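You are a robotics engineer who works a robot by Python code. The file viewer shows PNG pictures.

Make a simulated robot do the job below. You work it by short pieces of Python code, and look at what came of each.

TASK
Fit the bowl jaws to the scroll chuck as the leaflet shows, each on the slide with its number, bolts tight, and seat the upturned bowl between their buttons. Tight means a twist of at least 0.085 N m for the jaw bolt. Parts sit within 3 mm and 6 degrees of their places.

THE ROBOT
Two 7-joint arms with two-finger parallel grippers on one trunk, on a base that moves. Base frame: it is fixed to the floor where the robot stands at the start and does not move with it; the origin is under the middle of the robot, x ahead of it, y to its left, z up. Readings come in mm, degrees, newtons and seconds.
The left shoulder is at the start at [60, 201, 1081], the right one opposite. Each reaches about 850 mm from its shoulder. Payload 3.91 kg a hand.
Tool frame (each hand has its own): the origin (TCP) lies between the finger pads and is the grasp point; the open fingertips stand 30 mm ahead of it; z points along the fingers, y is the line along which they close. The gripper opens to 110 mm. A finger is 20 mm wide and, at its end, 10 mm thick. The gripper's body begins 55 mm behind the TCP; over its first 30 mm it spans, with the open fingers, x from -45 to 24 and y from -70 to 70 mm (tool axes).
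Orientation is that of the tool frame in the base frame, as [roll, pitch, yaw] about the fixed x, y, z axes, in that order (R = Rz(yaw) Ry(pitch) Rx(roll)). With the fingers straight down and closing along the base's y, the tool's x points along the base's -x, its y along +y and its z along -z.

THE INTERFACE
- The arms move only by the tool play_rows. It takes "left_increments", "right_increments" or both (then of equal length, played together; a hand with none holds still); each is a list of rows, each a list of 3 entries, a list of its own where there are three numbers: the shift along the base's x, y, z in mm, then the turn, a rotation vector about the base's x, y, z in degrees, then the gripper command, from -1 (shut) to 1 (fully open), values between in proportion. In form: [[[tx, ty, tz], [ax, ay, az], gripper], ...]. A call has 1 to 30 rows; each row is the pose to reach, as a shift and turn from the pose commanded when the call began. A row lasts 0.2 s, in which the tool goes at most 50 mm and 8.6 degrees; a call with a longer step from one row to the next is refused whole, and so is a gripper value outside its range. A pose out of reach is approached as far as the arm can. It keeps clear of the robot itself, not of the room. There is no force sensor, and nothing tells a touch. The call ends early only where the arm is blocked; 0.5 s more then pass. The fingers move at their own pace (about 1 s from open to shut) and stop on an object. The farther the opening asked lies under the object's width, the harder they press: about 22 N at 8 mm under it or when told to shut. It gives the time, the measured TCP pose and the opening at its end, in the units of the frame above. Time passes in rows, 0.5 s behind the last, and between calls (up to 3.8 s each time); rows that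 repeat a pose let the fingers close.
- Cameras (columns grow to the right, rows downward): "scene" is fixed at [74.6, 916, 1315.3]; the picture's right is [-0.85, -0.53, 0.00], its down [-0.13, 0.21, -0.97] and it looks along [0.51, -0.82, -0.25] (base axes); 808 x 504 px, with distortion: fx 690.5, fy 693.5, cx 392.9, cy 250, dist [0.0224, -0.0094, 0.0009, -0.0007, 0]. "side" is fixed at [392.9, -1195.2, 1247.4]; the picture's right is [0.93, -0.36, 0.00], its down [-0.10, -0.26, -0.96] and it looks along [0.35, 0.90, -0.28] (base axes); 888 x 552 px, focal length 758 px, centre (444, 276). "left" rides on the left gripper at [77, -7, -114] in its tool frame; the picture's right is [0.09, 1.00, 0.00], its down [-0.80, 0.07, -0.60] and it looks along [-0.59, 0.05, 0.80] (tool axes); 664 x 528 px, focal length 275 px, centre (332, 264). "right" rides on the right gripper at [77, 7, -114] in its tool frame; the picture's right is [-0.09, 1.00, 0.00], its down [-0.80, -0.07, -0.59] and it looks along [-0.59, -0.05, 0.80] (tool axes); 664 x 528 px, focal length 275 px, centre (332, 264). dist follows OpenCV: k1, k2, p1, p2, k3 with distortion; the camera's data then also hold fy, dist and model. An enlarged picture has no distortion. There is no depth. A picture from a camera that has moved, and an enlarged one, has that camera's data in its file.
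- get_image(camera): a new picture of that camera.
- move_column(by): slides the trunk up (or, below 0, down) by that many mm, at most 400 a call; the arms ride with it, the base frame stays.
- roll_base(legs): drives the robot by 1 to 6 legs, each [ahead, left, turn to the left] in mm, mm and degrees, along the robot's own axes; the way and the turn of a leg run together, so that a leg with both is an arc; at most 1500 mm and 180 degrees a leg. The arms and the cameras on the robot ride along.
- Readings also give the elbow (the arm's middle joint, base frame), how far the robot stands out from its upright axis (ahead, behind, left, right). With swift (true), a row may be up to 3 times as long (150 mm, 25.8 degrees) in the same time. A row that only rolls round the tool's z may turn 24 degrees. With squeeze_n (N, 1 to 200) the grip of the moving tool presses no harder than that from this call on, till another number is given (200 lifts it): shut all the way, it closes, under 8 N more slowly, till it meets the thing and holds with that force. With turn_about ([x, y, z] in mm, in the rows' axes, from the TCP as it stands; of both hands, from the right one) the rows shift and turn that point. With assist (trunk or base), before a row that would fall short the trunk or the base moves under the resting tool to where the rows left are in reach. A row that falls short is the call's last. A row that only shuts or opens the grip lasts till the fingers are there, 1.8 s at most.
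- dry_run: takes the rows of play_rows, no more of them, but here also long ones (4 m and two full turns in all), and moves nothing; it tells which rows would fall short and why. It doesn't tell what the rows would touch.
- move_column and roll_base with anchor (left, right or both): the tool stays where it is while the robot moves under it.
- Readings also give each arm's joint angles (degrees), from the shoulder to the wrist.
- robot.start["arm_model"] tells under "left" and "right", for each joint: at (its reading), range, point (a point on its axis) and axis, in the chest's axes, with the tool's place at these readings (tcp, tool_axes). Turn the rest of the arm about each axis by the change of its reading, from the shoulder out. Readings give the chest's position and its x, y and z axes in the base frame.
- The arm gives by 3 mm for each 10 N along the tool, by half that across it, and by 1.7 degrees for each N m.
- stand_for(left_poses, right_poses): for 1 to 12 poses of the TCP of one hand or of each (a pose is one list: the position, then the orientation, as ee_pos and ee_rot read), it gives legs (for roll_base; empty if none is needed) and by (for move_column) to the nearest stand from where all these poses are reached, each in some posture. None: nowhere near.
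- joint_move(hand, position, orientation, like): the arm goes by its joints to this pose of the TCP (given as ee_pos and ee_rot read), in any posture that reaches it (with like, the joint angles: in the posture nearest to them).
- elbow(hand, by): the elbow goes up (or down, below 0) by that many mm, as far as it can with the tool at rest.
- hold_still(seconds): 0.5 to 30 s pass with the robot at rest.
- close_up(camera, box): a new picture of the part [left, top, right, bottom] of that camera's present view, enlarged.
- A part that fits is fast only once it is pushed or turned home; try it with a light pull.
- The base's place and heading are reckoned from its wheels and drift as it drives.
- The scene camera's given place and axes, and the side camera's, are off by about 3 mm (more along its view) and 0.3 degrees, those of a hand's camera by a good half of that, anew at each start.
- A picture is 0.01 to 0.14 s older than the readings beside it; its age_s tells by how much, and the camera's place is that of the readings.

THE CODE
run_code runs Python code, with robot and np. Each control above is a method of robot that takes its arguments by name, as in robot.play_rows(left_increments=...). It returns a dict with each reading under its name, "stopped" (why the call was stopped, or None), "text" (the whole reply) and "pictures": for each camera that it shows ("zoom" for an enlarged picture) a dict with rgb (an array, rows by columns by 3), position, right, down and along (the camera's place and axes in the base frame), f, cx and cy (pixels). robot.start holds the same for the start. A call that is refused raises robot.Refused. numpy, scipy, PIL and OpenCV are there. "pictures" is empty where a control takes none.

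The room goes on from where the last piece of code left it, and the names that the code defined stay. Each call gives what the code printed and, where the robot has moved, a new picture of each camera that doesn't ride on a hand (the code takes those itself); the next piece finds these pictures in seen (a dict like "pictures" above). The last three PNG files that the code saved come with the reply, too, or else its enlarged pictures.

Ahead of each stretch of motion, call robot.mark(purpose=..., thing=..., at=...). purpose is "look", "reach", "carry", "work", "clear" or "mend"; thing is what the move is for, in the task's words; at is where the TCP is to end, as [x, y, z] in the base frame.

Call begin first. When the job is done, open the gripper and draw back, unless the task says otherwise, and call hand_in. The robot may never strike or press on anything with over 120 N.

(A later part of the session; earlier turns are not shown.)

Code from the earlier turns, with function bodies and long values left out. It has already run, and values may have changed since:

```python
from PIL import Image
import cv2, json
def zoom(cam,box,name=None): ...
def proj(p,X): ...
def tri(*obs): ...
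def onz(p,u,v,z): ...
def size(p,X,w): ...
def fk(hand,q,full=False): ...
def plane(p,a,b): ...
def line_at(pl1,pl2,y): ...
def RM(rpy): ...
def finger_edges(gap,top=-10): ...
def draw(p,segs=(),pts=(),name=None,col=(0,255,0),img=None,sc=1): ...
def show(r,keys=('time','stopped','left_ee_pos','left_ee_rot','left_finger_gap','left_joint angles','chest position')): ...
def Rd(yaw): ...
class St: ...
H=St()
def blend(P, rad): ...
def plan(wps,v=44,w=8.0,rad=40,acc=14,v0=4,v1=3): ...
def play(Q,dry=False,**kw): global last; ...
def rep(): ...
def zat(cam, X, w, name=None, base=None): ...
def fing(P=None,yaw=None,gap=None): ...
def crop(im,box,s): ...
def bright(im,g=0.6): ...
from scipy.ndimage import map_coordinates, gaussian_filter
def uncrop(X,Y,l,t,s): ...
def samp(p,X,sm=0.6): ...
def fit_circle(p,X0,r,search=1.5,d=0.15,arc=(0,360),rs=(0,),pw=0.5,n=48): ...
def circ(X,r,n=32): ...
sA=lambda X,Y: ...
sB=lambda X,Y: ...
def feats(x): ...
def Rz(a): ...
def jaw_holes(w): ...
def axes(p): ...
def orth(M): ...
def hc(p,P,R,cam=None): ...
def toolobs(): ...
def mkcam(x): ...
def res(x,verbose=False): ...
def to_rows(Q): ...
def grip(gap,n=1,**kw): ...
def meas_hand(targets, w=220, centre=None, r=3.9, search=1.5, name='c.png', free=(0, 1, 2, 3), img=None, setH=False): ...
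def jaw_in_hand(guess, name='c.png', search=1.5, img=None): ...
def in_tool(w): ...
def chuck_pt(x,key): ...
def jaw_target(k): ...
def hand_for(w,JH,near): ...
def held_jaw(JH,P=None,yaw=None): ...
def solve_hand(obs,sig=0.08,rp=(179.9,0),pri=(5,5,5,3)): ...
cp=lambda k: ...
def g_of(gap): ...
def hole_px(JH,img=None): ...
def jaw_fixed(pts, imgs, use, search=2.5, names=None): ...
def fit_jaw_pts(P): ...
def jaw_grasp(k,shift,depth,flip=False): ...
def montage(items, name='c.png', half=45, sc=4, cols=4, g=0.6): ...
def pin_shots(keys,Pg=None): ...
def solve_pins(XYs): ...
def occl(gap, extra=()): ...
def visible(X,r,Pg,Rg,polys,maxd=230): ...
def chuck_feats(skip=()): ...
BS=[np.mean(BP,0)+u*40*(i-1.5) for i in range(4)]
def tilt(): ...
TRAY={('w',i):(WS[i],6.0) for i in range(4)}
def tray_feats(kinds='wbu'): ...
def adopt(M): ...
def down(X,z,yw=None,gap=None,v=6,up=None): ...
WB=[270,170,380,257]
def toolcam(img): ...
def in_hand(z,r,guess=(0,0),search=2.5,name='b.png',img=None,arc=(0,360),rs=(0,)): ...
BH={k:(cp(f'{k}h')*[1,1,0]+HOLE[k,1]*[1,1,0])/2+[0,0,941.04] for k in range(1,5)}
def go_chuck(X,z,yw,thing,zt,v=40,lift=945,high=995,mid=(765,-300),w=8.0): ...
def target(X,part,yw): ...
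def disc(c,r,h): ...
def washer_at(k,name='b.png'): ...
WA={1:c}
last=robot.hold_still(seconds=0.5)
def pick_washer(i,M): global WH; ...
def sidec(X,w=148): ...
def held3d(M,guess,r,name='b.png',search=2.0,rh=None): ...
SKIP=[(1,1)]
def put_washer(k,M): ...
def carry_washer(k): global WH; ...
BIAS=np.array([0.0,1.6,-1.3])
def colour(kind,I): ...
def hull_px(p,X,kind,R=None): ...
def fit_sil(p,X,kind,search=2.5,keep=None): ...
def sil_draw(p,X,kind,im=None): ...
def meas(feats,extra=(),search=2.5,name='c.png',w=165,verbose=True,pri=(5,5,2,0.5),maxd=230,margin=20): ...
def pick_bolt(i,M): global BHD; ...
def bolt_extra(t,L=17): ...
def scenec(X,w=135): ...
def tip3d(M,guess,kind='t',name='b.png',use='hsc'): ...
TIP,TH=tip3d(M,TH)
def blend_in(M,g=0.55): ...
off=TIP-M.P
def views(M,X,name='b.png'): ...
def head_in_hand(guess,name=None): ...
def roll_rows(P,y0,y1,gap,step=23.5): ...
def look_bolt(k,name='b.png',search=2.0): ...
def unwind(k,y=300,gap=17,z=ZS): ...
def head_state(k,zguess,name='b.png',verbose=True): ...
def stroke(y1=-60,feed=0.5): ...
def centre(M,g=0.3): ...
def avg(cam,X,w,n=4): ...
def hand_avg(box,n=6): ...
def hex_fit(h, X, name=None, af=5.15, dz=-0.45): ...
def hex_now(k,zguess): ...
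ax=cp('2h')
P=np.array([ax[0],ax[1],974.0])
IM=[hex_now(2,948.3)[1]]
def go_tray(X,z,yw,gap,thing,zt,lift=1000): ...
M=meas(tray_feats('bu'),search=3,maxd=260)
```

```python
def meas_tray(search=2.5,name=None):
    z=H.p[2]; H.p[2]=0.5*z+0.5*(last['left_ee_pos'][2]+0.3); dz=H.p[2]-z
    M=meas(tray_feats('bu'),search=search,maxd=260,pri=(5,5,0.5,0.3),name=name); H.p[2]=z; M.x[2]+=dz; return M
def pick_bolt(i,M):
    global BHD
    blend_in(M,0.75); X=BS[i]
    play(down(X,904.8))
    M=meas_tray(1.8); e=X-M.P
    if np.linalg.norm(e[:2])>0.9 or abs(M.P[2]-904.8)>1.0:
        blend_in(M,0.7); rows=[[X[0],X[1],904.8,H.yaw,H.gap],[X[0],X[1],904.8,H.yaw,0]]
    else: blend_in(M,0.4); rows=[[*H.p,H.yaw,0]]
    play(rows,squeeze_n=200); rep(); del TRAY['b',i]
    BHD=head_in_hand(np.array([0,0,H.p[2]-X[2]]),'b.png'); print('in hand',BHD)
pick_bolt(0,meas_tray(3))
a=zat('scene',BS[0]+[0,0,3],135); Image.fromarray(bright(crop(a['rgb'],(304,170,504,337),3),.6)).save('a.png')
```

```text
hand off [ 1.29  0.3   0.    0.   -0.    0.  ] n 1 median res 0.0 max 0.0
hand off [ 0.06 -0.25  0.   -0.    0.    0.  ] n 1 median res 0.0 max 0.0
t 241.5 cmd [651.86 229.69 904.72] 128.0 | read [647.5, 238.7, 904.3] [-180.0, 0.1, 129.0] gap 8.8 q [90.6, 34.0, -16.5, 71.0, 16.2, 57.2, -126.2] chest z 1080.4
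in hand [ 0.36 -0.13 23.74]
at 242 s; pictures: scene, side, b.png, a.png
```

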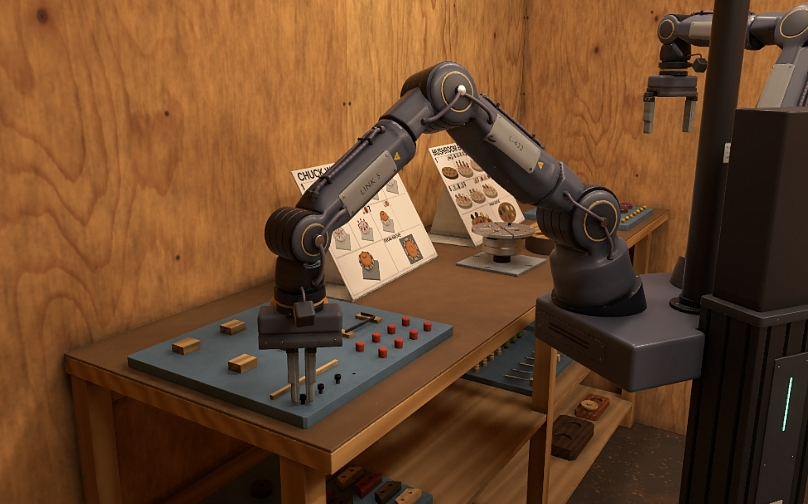

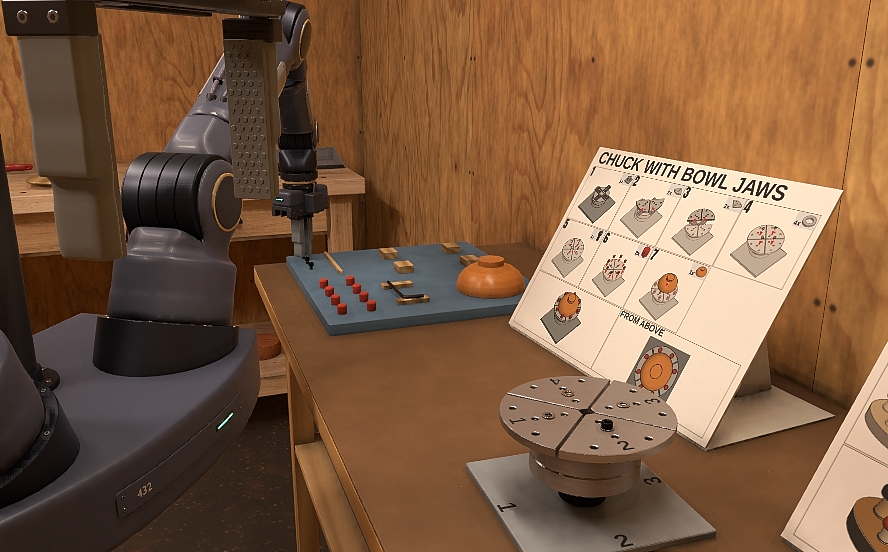

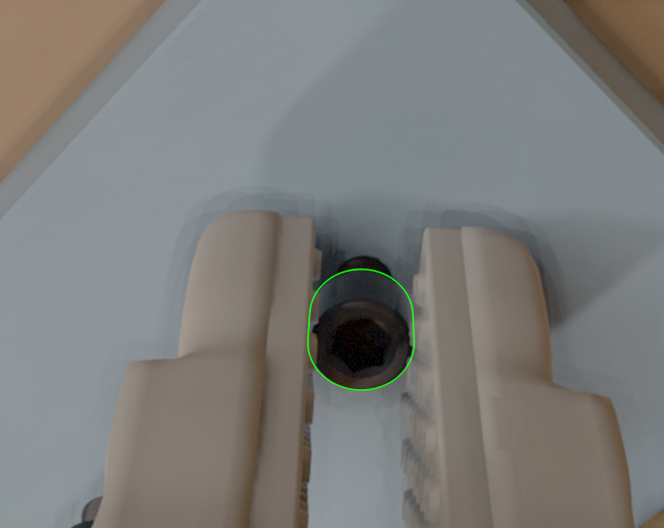

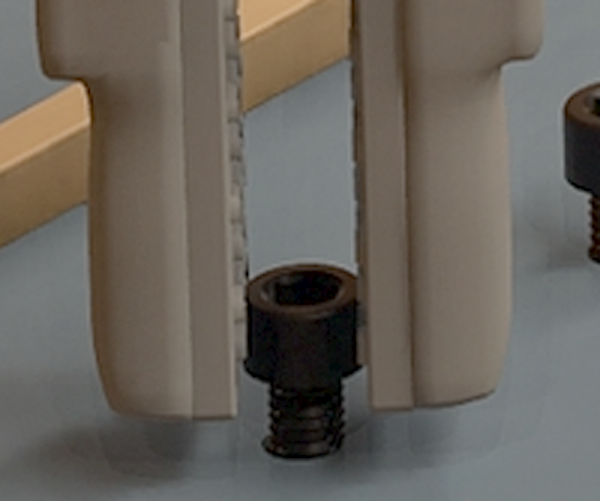

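```python
def carry_bolt(k,yw=300):
    global TIP,TH,M
    H.p=H.p+BIAS+[-1.0,-0.3,0]
    aim=WA[k]*.6+BH[k]*.4; T=target(aim,BHD,yw)
    go_chuck(T,992.5,yw,'jaw bolt',976,v=45,lift=950,high=1008,w=8.3)
    assert 8<last['left_finger_gap']<10
    M=meas(chuck_feats(SKIP),extra=bolt_extra(BHD),name=None,search=3)
    TIP,TH=tip3d(M,BHD+[0,0,21.3]); print('to washer',WA[k]-TIP,'to hole',BH[k]-TIP)
k=3; carry_bolt(k)
```

```text
every row is in reach
27
t 248.1 cmd [ 771.39 -665.73  992.5 ] 300.0 | read [780.4, -655.6, 994.2] [179.6, 0.1, -59.1] gap 8.7 q [-28.2, 54.8, -19.8, 62.8, -3.0, 69.7, 171.9] chest z 1079.7
hand off [ 0.12  0.22  1.09 -0.2  -0.08  0.04] n 10 median res 0.12 max 0.22
tip [ 771.35 -665.85  947.89] in tool [ 0.3  -0.04 45.7 ] miss [0.24, 0.25, 0.14]
to washer [ 0.53  0.   -5.25] to hole [ 0.02 -0.33 -6.85]
at 248 s; pictures: scene, side, b.png
```

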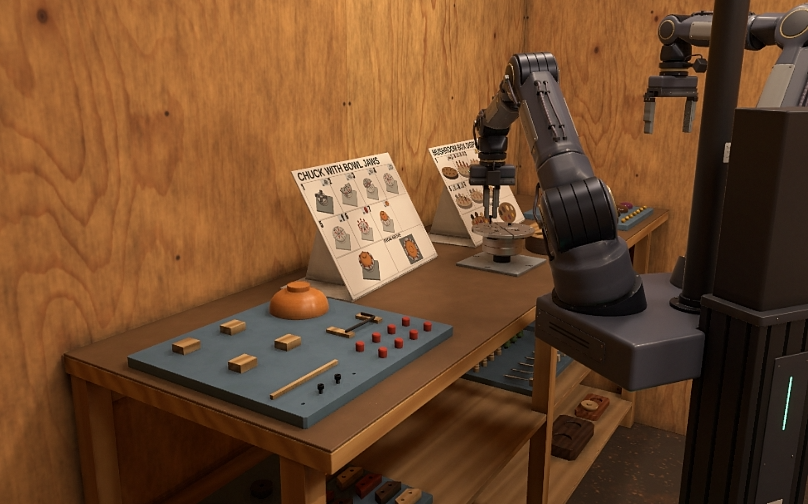

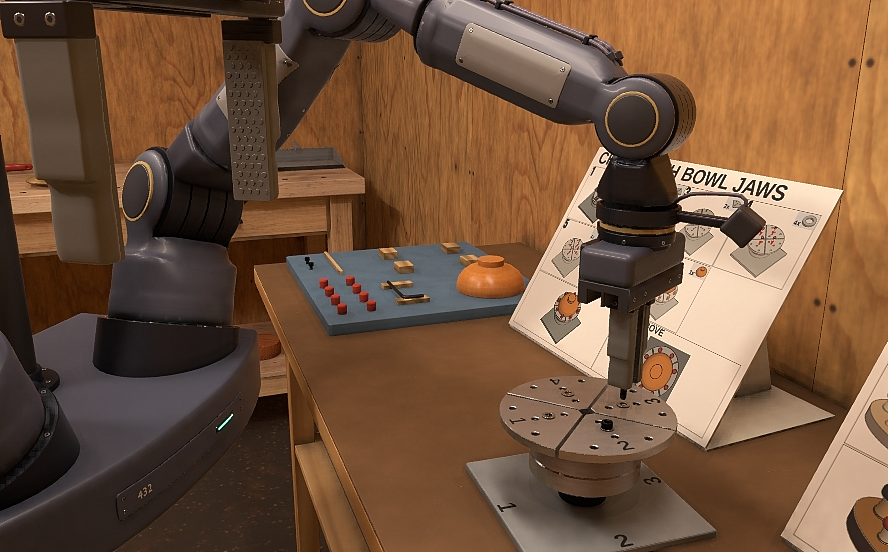

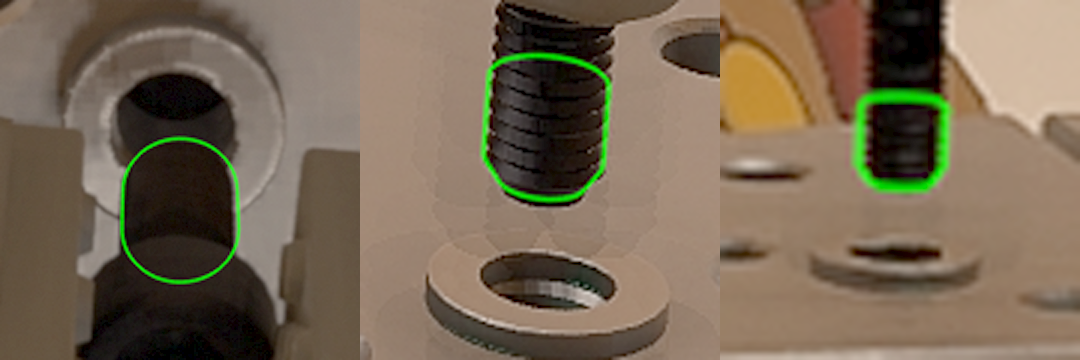

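```python
def insert_bolt(k):
    global M,off
    off=TIP-M.P; blend_in(M,0.65); aim=WA[k]*.65+BH[k]*.35; ax=cp(f'{k}h')
    T=aim-off; z1=940.4-off[2]; z0=H.p[2]
    play([[T[0],T[1],z,H.yaw,0] for z in np.linspace(z0-1.0,z1,5)])
    M=meas(chuck_feats(SKIP),extra=bolt_extra(BHD),name=None,search=2); e=M.P+M.R@TH-BH[k]; hd=head_in_hand(BHD)
    print('tip by hand',e,'head moved',hd-BHD); views(M,BH[k]+[0,0,6],'a.png')
    assert e[2]<0.3 and np.linalg.norm(hd-BHD)<0.5
    blend_in(M,0.45); T=(BH[k]*.4+ax*.6)-off; z1=930.3-off[2]; z0=H.p[2]
    play([[T[0],T[1],z,H.yaw,0] for z in np.linspace(z0-1.0,z1,6)]); rep()
    M=meas(chuck_feats(SKIP),extra=bolt_extra(BHD),name=None,search=2); e=M.P+M.R@TH-ax; hd=head_in_hand(BHD)
    print('tip by hand',e,'head moved',hd-BHD); views(M,BH[k]+[0,0,6],'b.png')
insert_bolt(3)
```

```text
hand off [-0.17 -0.11  0.44 -0.1  -0.07  0.02] n 9 median res 0.11 max 0.2
tip by hand [ 0.17  0.09 -0.2 ] head moved [0.   0.05 0.  ]
t 250.7 cmd [ 771.43 -665.93  976.  ] 299.83 | read [780.6, -656.6, 978.4] [179.6, 0.0, -59.1] gap 8.8 q [-32.2, 57.5, -28.9, 64.0, 5.6, 67.4, 167.2] chest z 1080.2
hand off [-0.1  -0.1   1.45 -0.02 -0.08  0.04] n 9 median res 0.13 max 0.22
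tip by hand [-0.01 -0.09 -1.3 ] head moved [ 0.08 -0.01  0.  ]
at 251 s; pictures: scene, side, a.png, b.png
```

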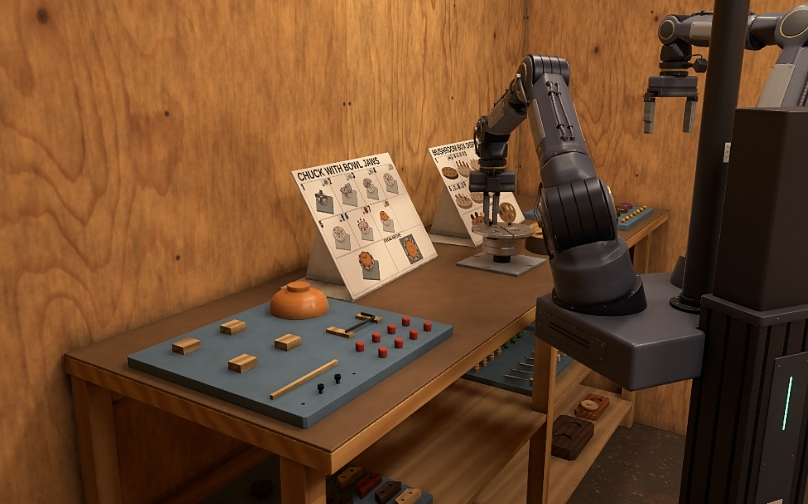

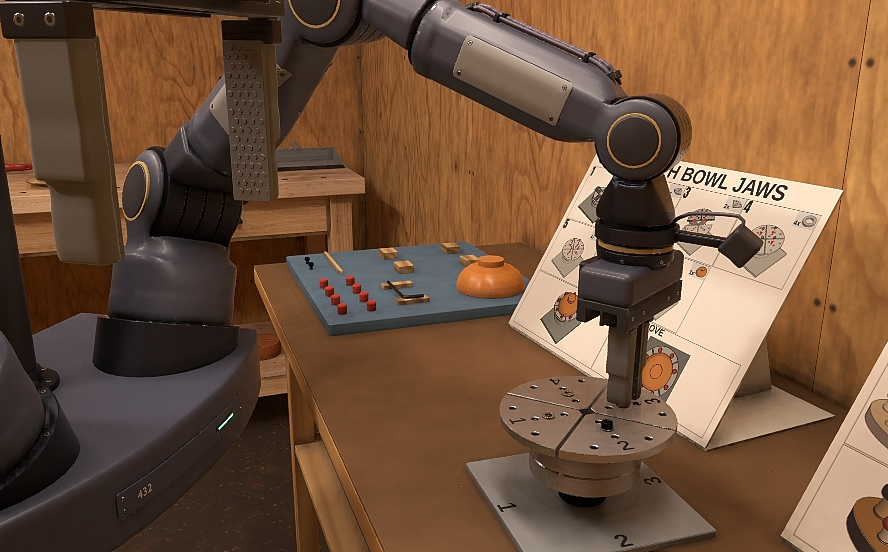

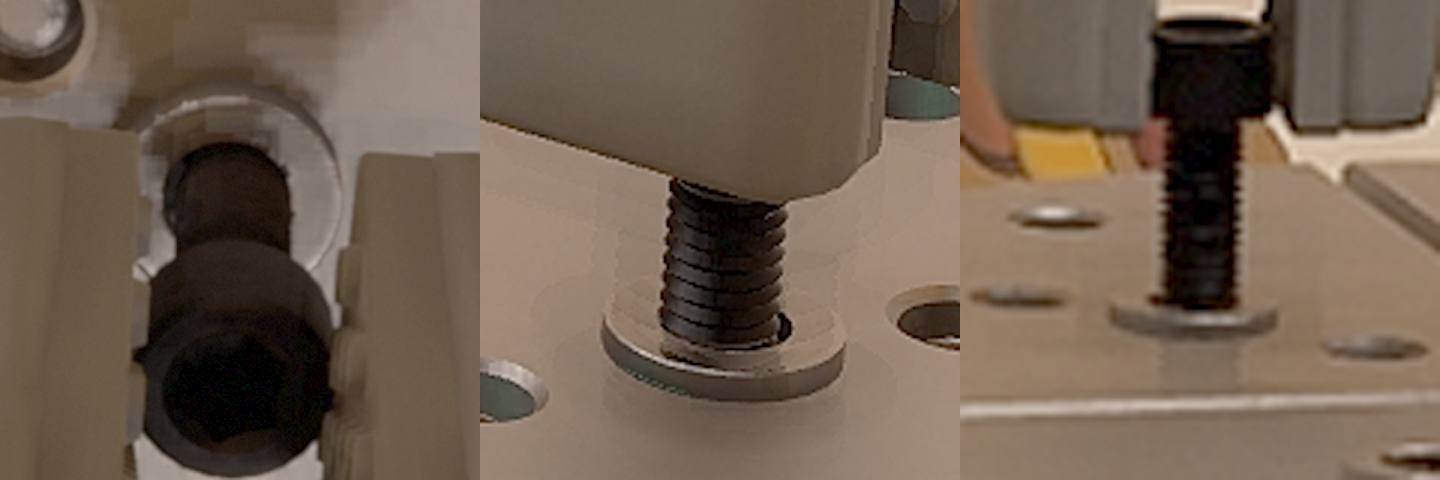

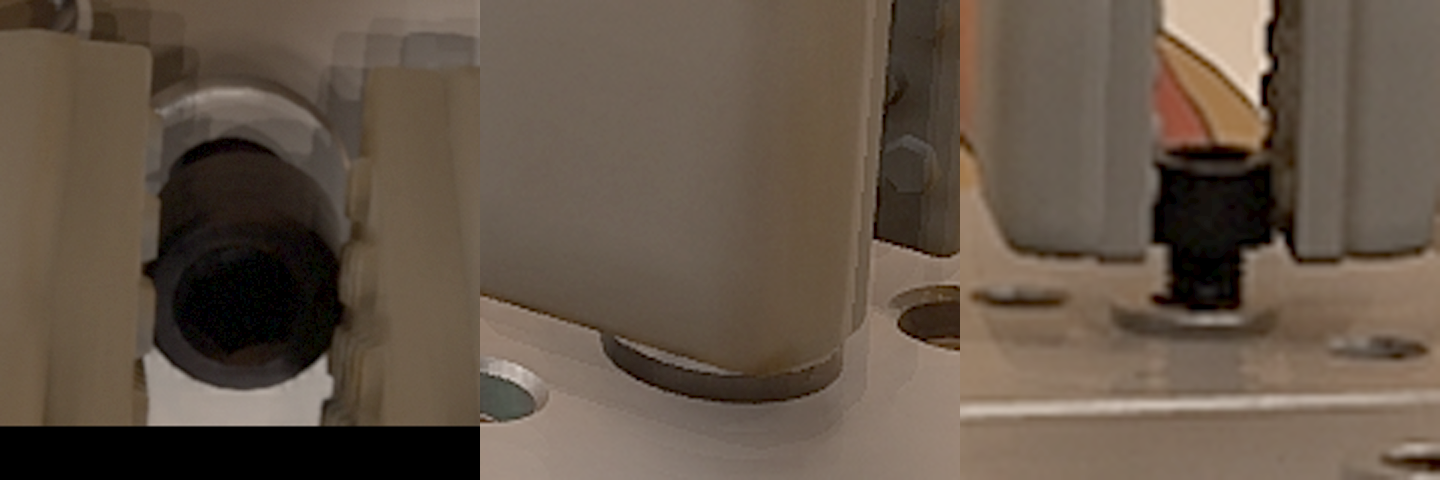

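```python
def run_down(k,y0=300,y1=-66):
    global M
    ax=cp(f'{k}h'); robot.mark(purpose='work',thing='jaw bolt',at=[float(ax[0]),float(ax[1]),974])
    P=H.p+[0,0,-0.4]
    play([[*P,H.yaw-7,0]]+roll_rows(P,H.yaw-7,y1,0)); rep()
    z=952.1
    for n in range(4):
        unwind(k,y0); M,Xh,ang=head_state(k,z,name='a.png',verbose=False)
        assert abs(Xh[2]-z)<0.6,'bolt did not advance as expected'
        centre(M); stroke(y1,feed=0.5 if n<3 else 0.3); z=Xh[2]-1.02
    grip(17); M,Xh,ang=head_state(k,948.3,name='b.png')
    a,im,M=hex_now(k,948.3); Image.fromarray(im).save('c.png')
run_down(3)
```

```text
t 254.6 cmd [ 771.43 -665.93  975.6 ] -66.0 | read [779.8, -657.9, 977.4] [179.7, 0.2, -65.1] gap 8.7 q [0.8, 60.3, 39.2, 63.6, -52.2, 80.2, -169.5] chest z 1079.4
bolt 3: head top z 952.25 (scene 951.83), side miss 0.15, hex 43.9 strength 0.045
t 263.3 cmd [ 771.22 -666.34  973.39] -66.0 | read [778.8, -657.8, 973.2] [179.7, 0.2, -64.9] gap 8.5 q [1.6, 61.2, 40.6, 64.1, -53.9, 80.1, -168.4] chest z 1083.1
bolt 3: head top z 951.28 (scene 950.81), side miss 0.15, hex 50.4 strength 0.059
t 272.3 cmd [ 771.06 -666.4   973.83] -66.0 | read [780.7, -657.6, 974.7] [-180.0, -0.2, -65.2] gap 8.5 q [1.3, 60.5, 40.2, 64.5, -53.6, 79.9, -168.7] chest z 1080.6
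bolt 3: head top z 950.21 (scene 949.91), side miss 0.15, hex 46.0 strength 0.047
t 281.3 cmd [ 771.11 -666.37  973.55] -66.0 | read [780.1, -658.0, 974.9] [179.9, -0.1, -65.2] gap 8.5 q [1.8, 61.0, 41.1, 64.4, -54.4, 80.1, -168.4] chest z 1082.0
bolt 3: head top z 949.19 (scene 948.87), side miss 0.17, hex 42.4 strength 0.077
t 290.1 cmd [ 771.37 -665.98  973.79] -66.0 | read [781.1, -659.2, 974.7] [-180.0, 0.1, -65.1] gap 8.9 q [1.8, 61.2, 41.7, 64.1, -54.8, 80.8, -168.1] chest z 1080.6
hand off [ 0.09 -0.5   0.04 -0.07 -0.04  0.02] n 8 median res 0.12 max 0.22
bolt 3: head top z 948.46 (scene 947.96), side miss 0.20, hex 14.0 strength 0.052
hex corner at 11.5 score 0.28; head off axis [0.16 0.18] hand yaw -66.07 cmd -66.0 z 973.84
at 291 s; pictures: scene, side, a.png, b.png, c.png
```

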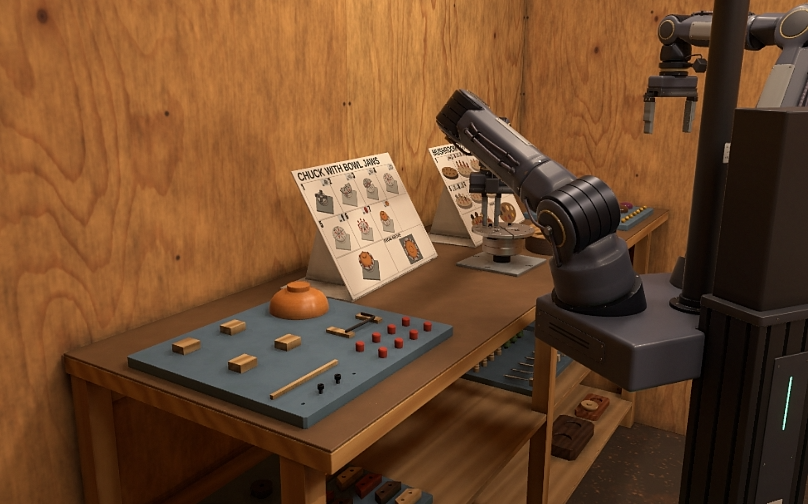

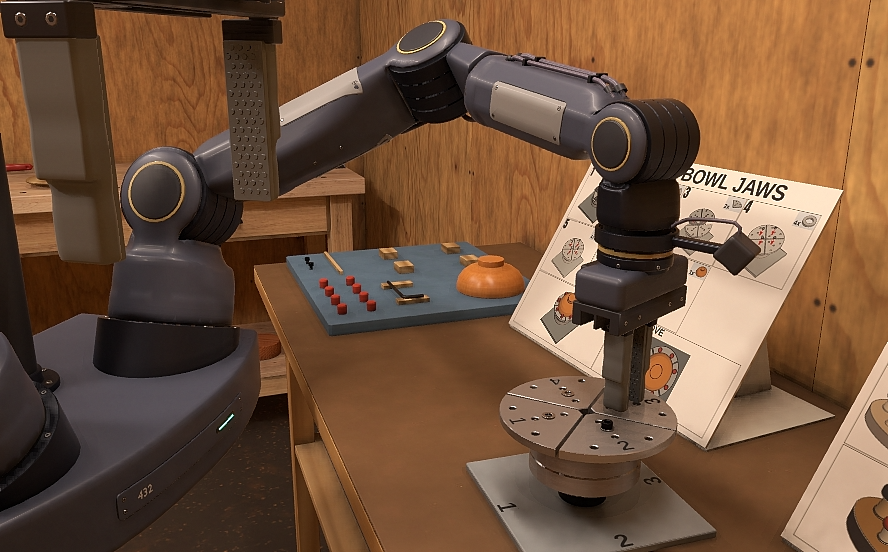

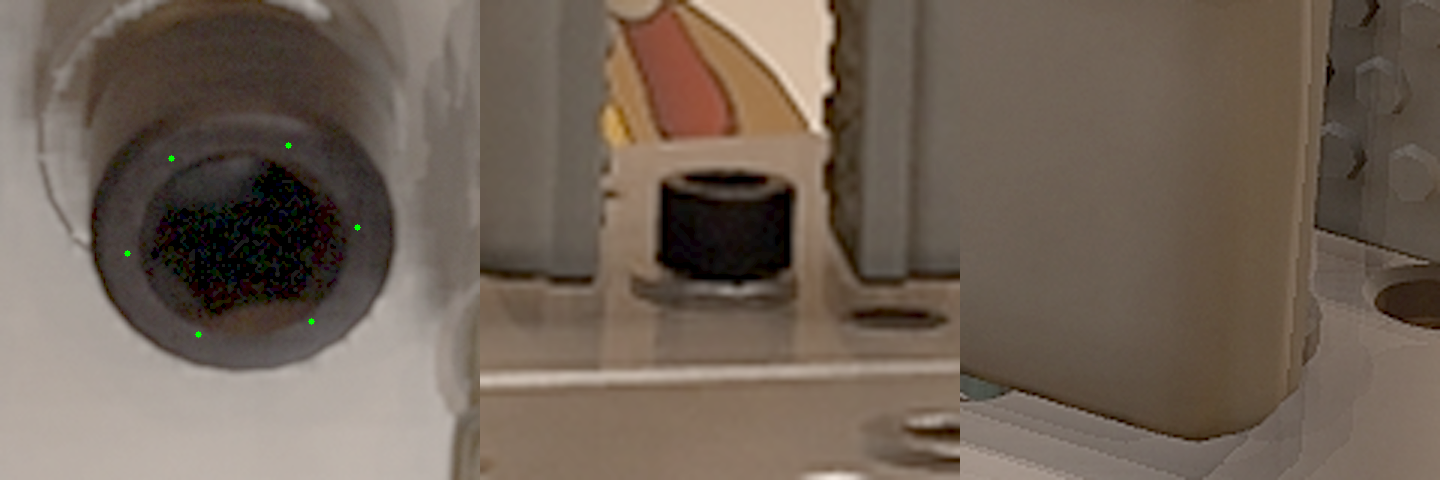

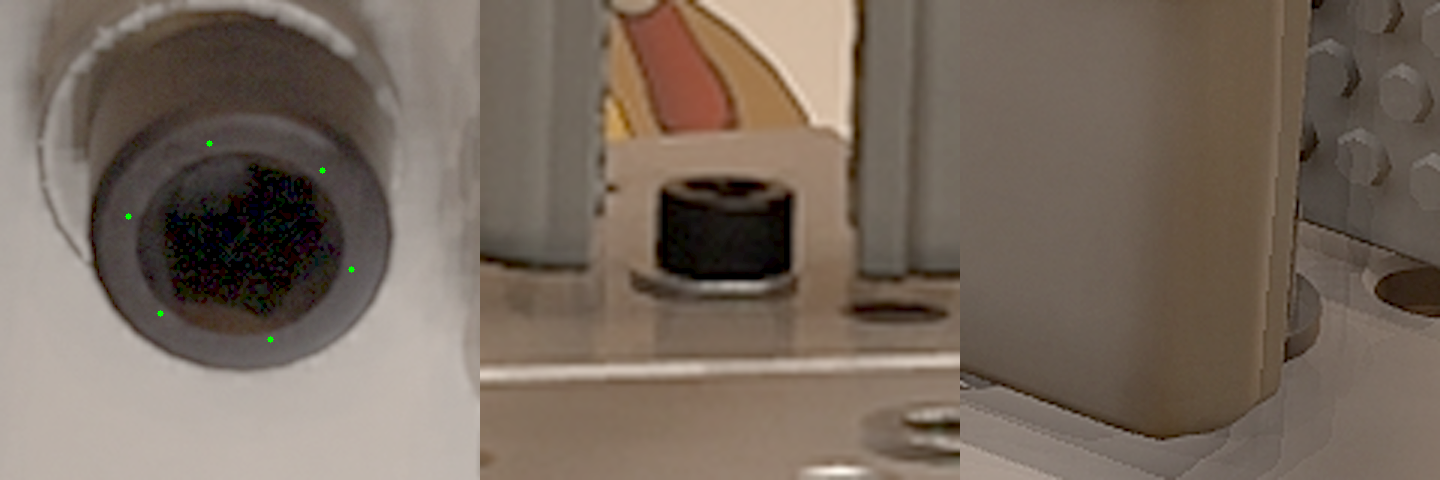

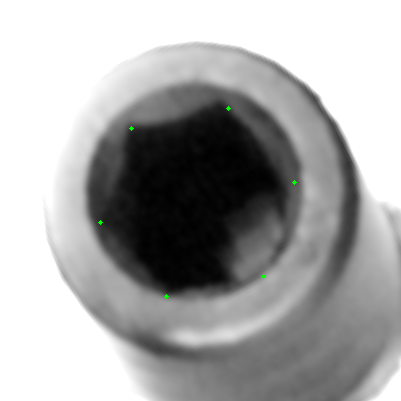

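```python
import inspect
centre(M,0.5); H.p=H.p-BIAS
go_tray(BS[2],917,128,20,'jaw bolt',905)
M=meas_tray(3,name='a.png')
```

```text
every row is in reach
29
t 297.6 cmd [649.95 149.81 917.  ] 128.0 | read [650.0, 158.2, 915.7] [-180.0, -0.3, 129.0] gap 18.9 q [90.8, 22.3, -6.5, 90.1, 5.9, 47.7, -116.4] chest z 1081.3
hand off [ 2.27  0.15  0.27 -0.05  0.    0.  ] n 2 median res 0.09 max 0.11
at 298 s; pictures: scene, side, a.png
```

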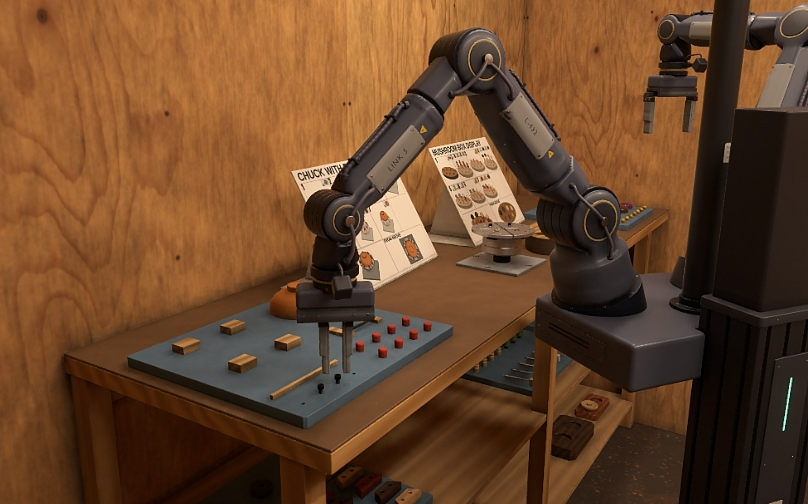

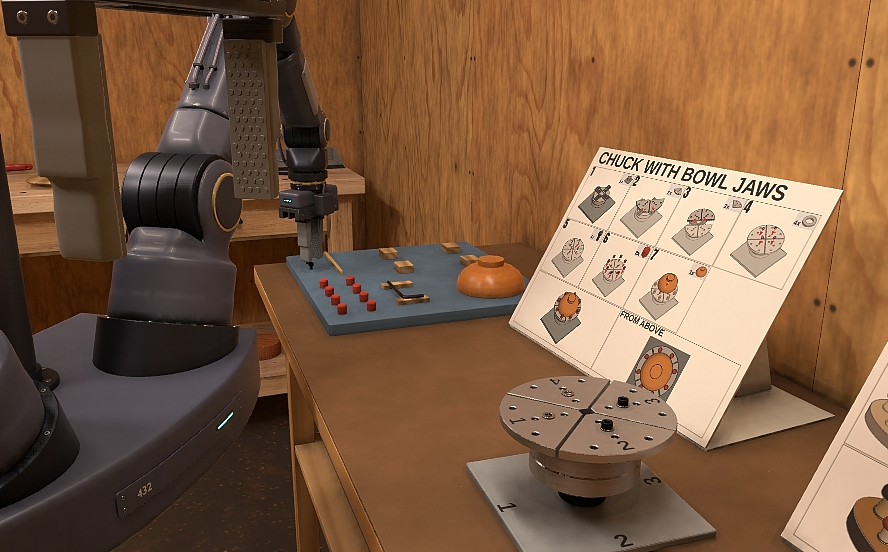

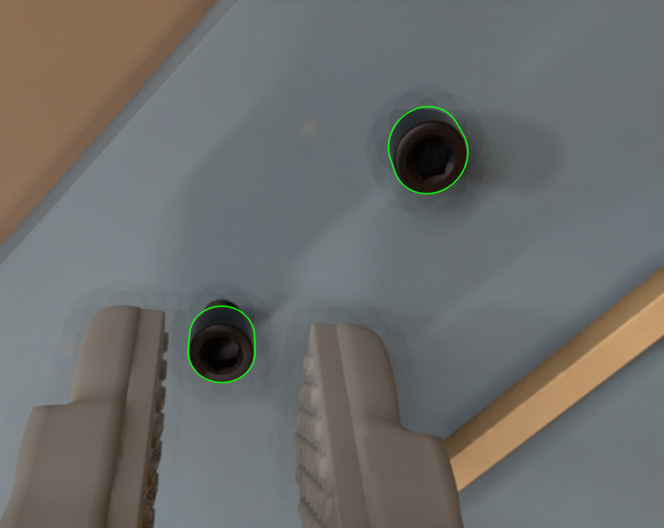

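```python
pick_bolt(2,M)
p=zat('side',np.array([950,-400,1000]),330,'a.png')
```

```text
hand off [-0.36  0.26 -0.09 -0.   -0.   -0.  ] n 2 median res 0.02 max 0.03
t 299.5 cmd [649.81 149.91 904.7 ] 127.96 | read [647.2, 158.6, 904.5] [-180.0, -0.3, 129.0] gap 8.8 q [91.1, 23.5, -6.4, 90.7, 6.3, 46.0, -116.9] chest z 1081.3
in hand [-0.15 -0.09 23.73]
at 300 s; pictures: scene, side, b.png, a.png
```

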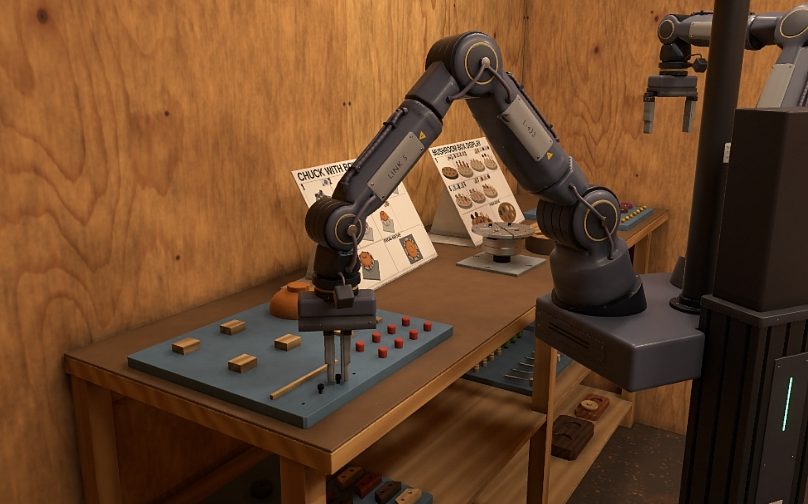

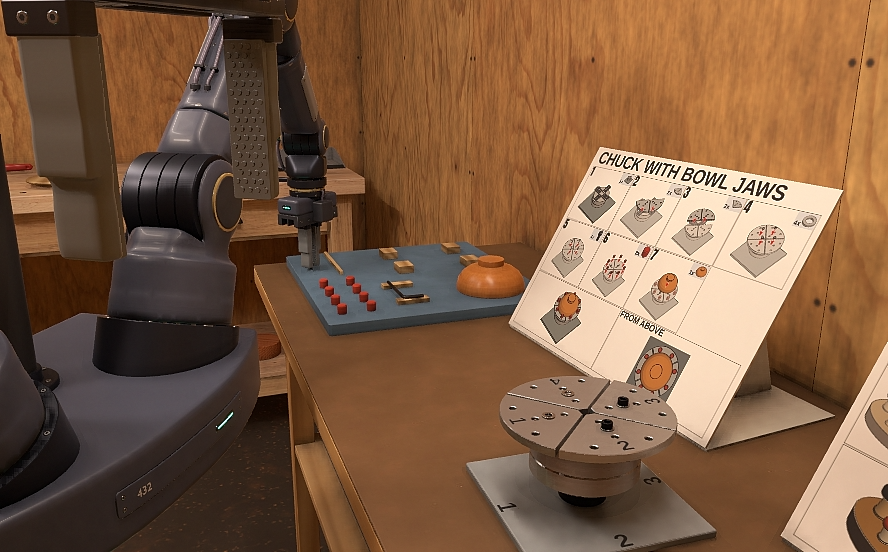

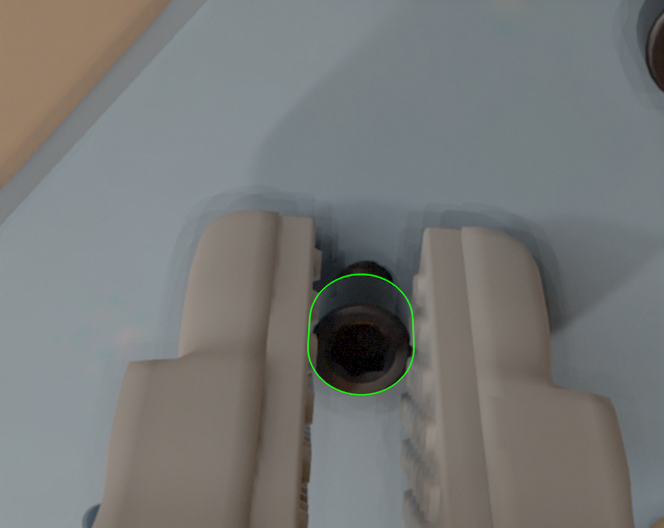

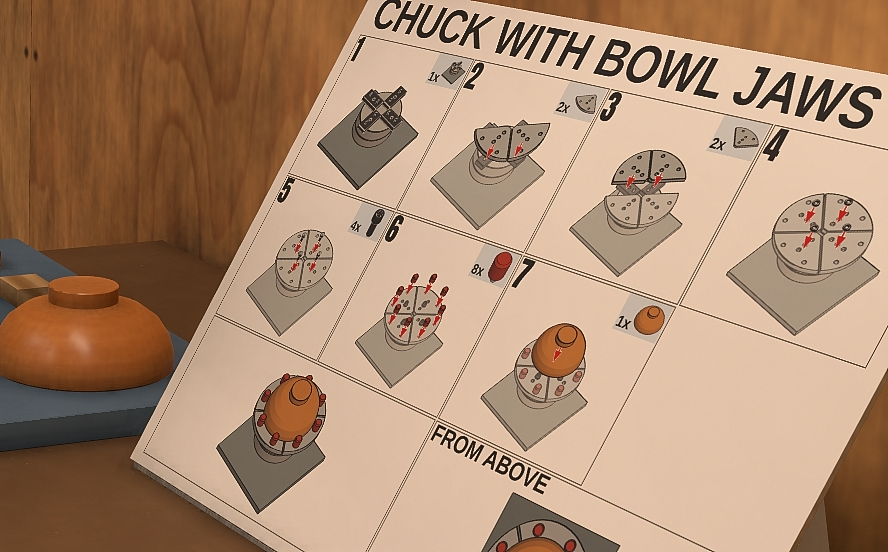

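```python
k=4; carry_bolt(k,298)
```

```text
every row is in reach
27
t 305.9 cmd [ 737.44 -627.72  992.5 ] 298.0 | read [745.8, -619.1, 995.1] [179.6, 0.1, -61.1] gap 8.7 q [-32.2, 47.0, -21.8, 78.2, -3.5, 62.7, 170.9] chest z 1082.0
hand off [-0.71  0.26  0.76 -0.18 -0.03  0.03] n 13 median res 0.1 max 0.25
tip [ 736.16 -627.65  948.37] in tool [-0.01  0.29 44.9 ] miss [0.31, 0.23, 0.29]
to washer [ 1.03  0.41 -5.73] to hole [ 1.66 -0.34 -7.33]
at 306 s; pictures: scene, side, b.png
```

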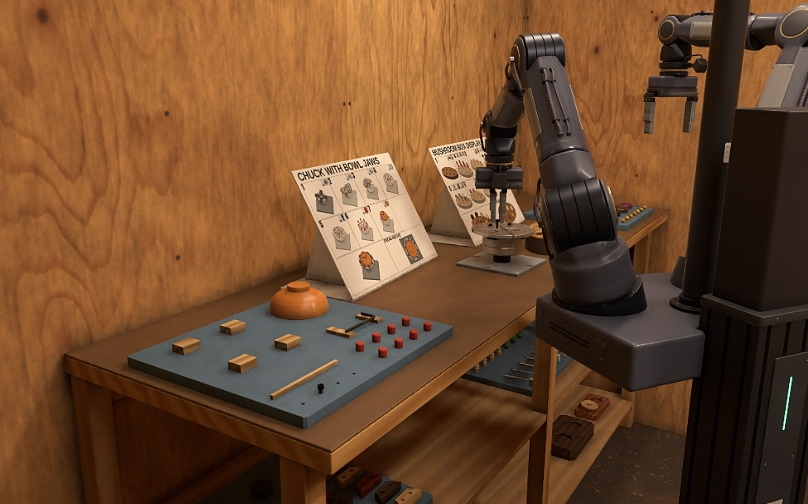

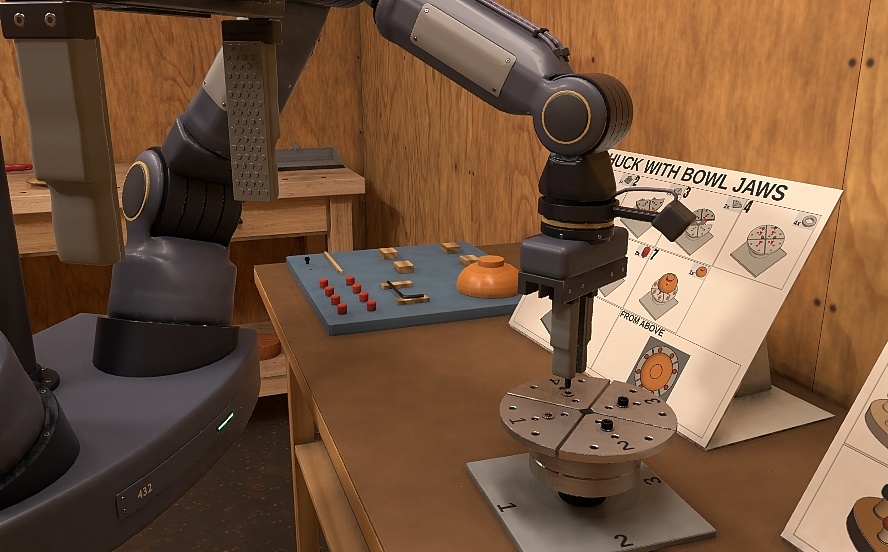

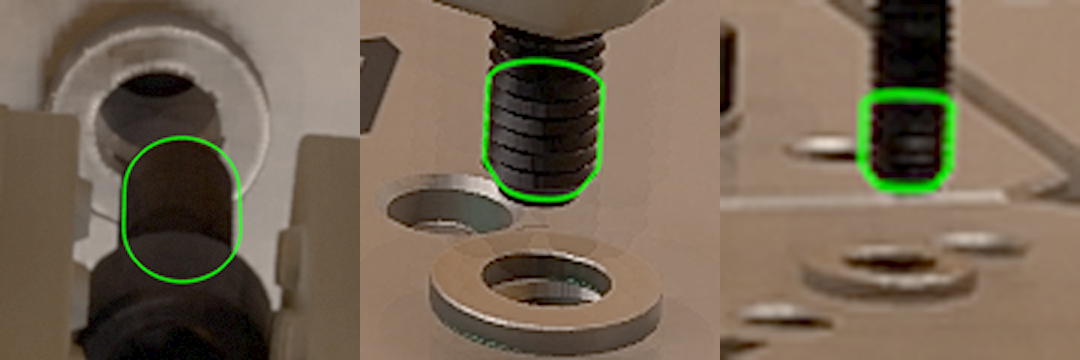

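```python
insert_bolt(k)
```

```text
hand off [ 0.13  0.02  0.01 -0.08 -0.03  0.04] n 13 median res 0.09 max 0.22
tip by hand [-0.26  0.46 -0.63] head moved [-0.06  0.    0.  ]
t 308.7 cmd [ 738.38 -627.75  975.19] 297.85 | read [745.4, -619.5, 977.9] [179.5, 0.1, -61.1] gap 8.7 q [-38.6, 51.5, -34.4, 78.7, 8.3, 60.9, 162.8] chest z 1081.0
hand off [-0.23 -0.15  1.56 -0.05 -0.05  0.03] n 12 median res 0.1 max 0.83
tip by hand [-0.29 -0.22 -1.18] head moved [0.   0.05 0.  ]
at 309 s; pictures: scene, side, a.png, b.png
```

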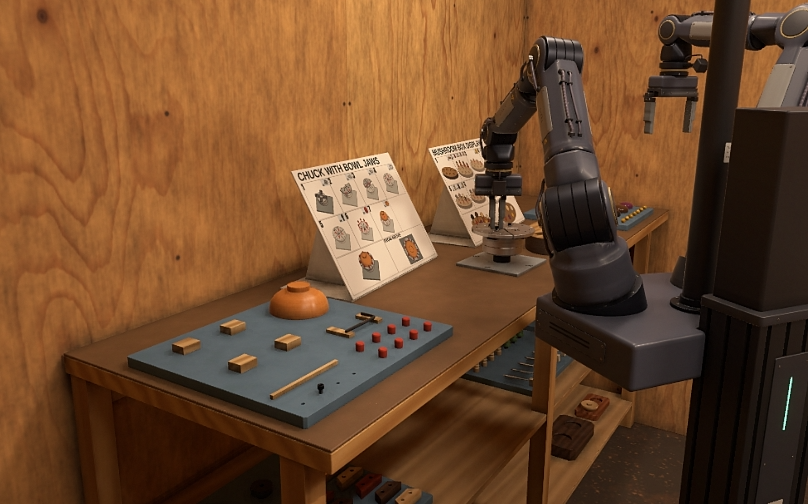

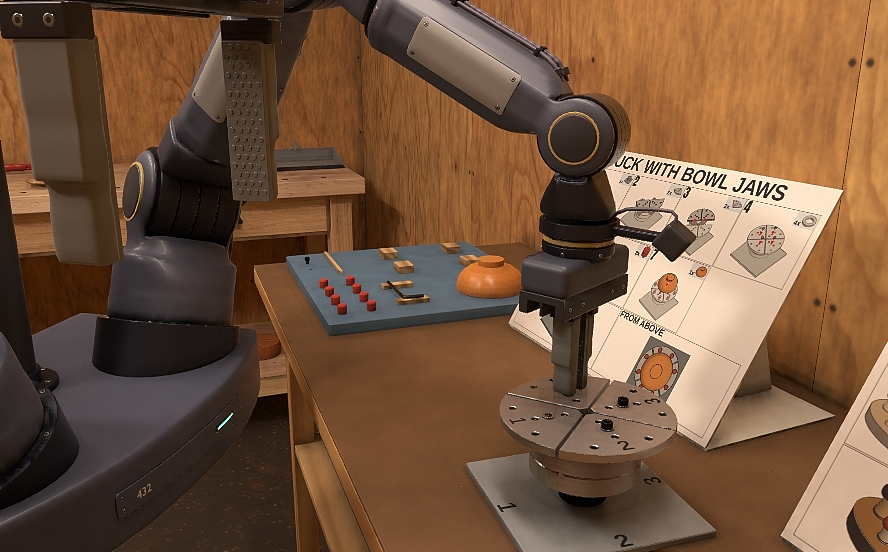

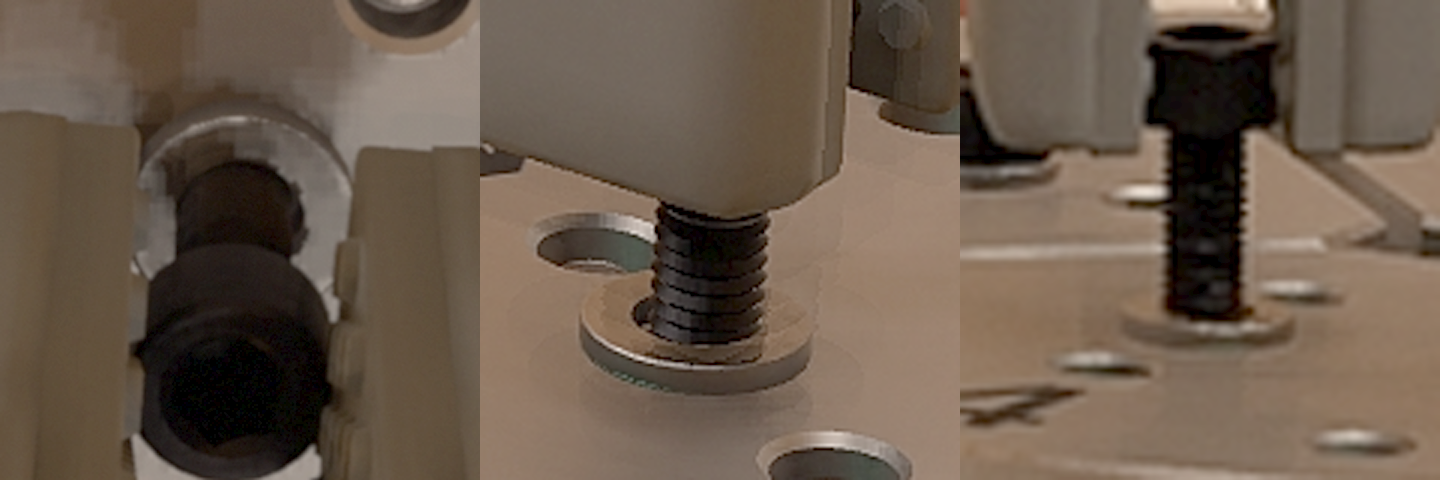

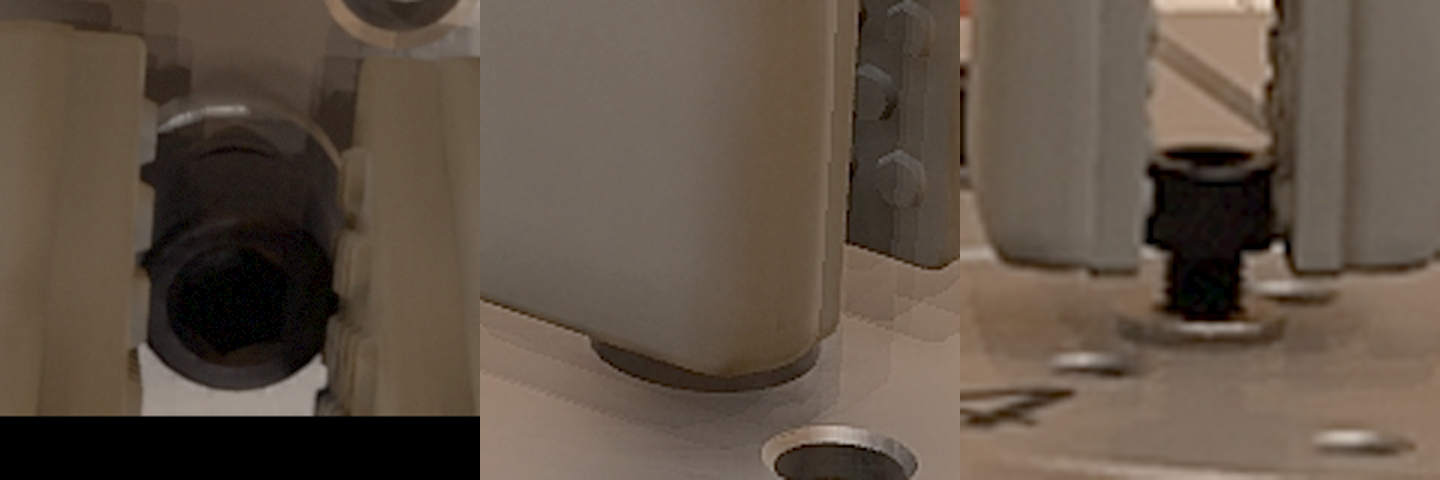

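```python
run_down(k,298,-66)
```

```text
t 312.5 cmd [ 738.38 -627.75  974.79] -66.0 | read [747.2, -620.2, 976.5] [179.8, 0.1, -64.9] gap 8.7 q [5.6, 53.8, 41.6, 79.2, -52.8, 75.4, -162.7] chest z 1081.8
bolt 4: head top z 952.05 (scene 951.96), side miss 0.17, hex 45.3 strength 0.068
t 321.8 cmd [ 737.95 -627.92  973.76] -66.0 | read [747.0, -620.1, 974.3] [179.5, 0.2, -64.9] gap 8.7 q [5.8, 54.1, 41.8, 79.0, -52.7, 75.6, -162.9] chest z 1080.1
bolt 4: head top z 951.04 (scene 950.89), side miss 0.20, hex 41.4 strength 0.064
t 330.9 cmd [ 737.59 -627.86  973.25] -66.0 | read [747.4, -620.3, 972.9] [179.8, 0.0, -64.8] gap 8.7 q [6.3, 54.4, 42.9, 79.3, -53.8, 75.8, -162.2] chest z 1081.3
bolt 4: head top z 950.07 (scene 949.95), side miss 0.20, hex 46.4 strength 0.057
t 339.9 cmd [ 737.71 -627.96  973.74] -66.0 | read [745.1, -619.3, 974.1] [179.8, -0.1, -64.9] gap 8.8 q [6.0, 54.1, 42.0, 79.5, -53.4, 75.1, -162.3] chest z 1082.9
bolt 4: head top z 949.00 (scene 948.81), side miss 0.20, hex 42.7 strength 0.056
t 349.3 cmd [ 737.63 -627.92  973.92] -66.0 | read [747.2, -619.8, 975.8] [179.6, 0.1, -65.0] gap 8.8 q [6.6, 54.6, 43.5, 79.1, -54.0, 76.2, -162.2] chest z 1080.5
hand off [ 0.54 -0.14  1.19 -0.01 -0.03  0.03] n 11 median res 0.09 max 0.2
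bolt 4: head top z 948.30 (scene 948.01), side miss 0.17, hex 18.1 strength 0.072
hex corner at 15.0 score 0.33; head off axis [0.18 0.1 ] hand yaw -66.02 cmd -66.0 z 975.12
at 350 s; pictures: scene, side, a.png, b.png, c.png
```

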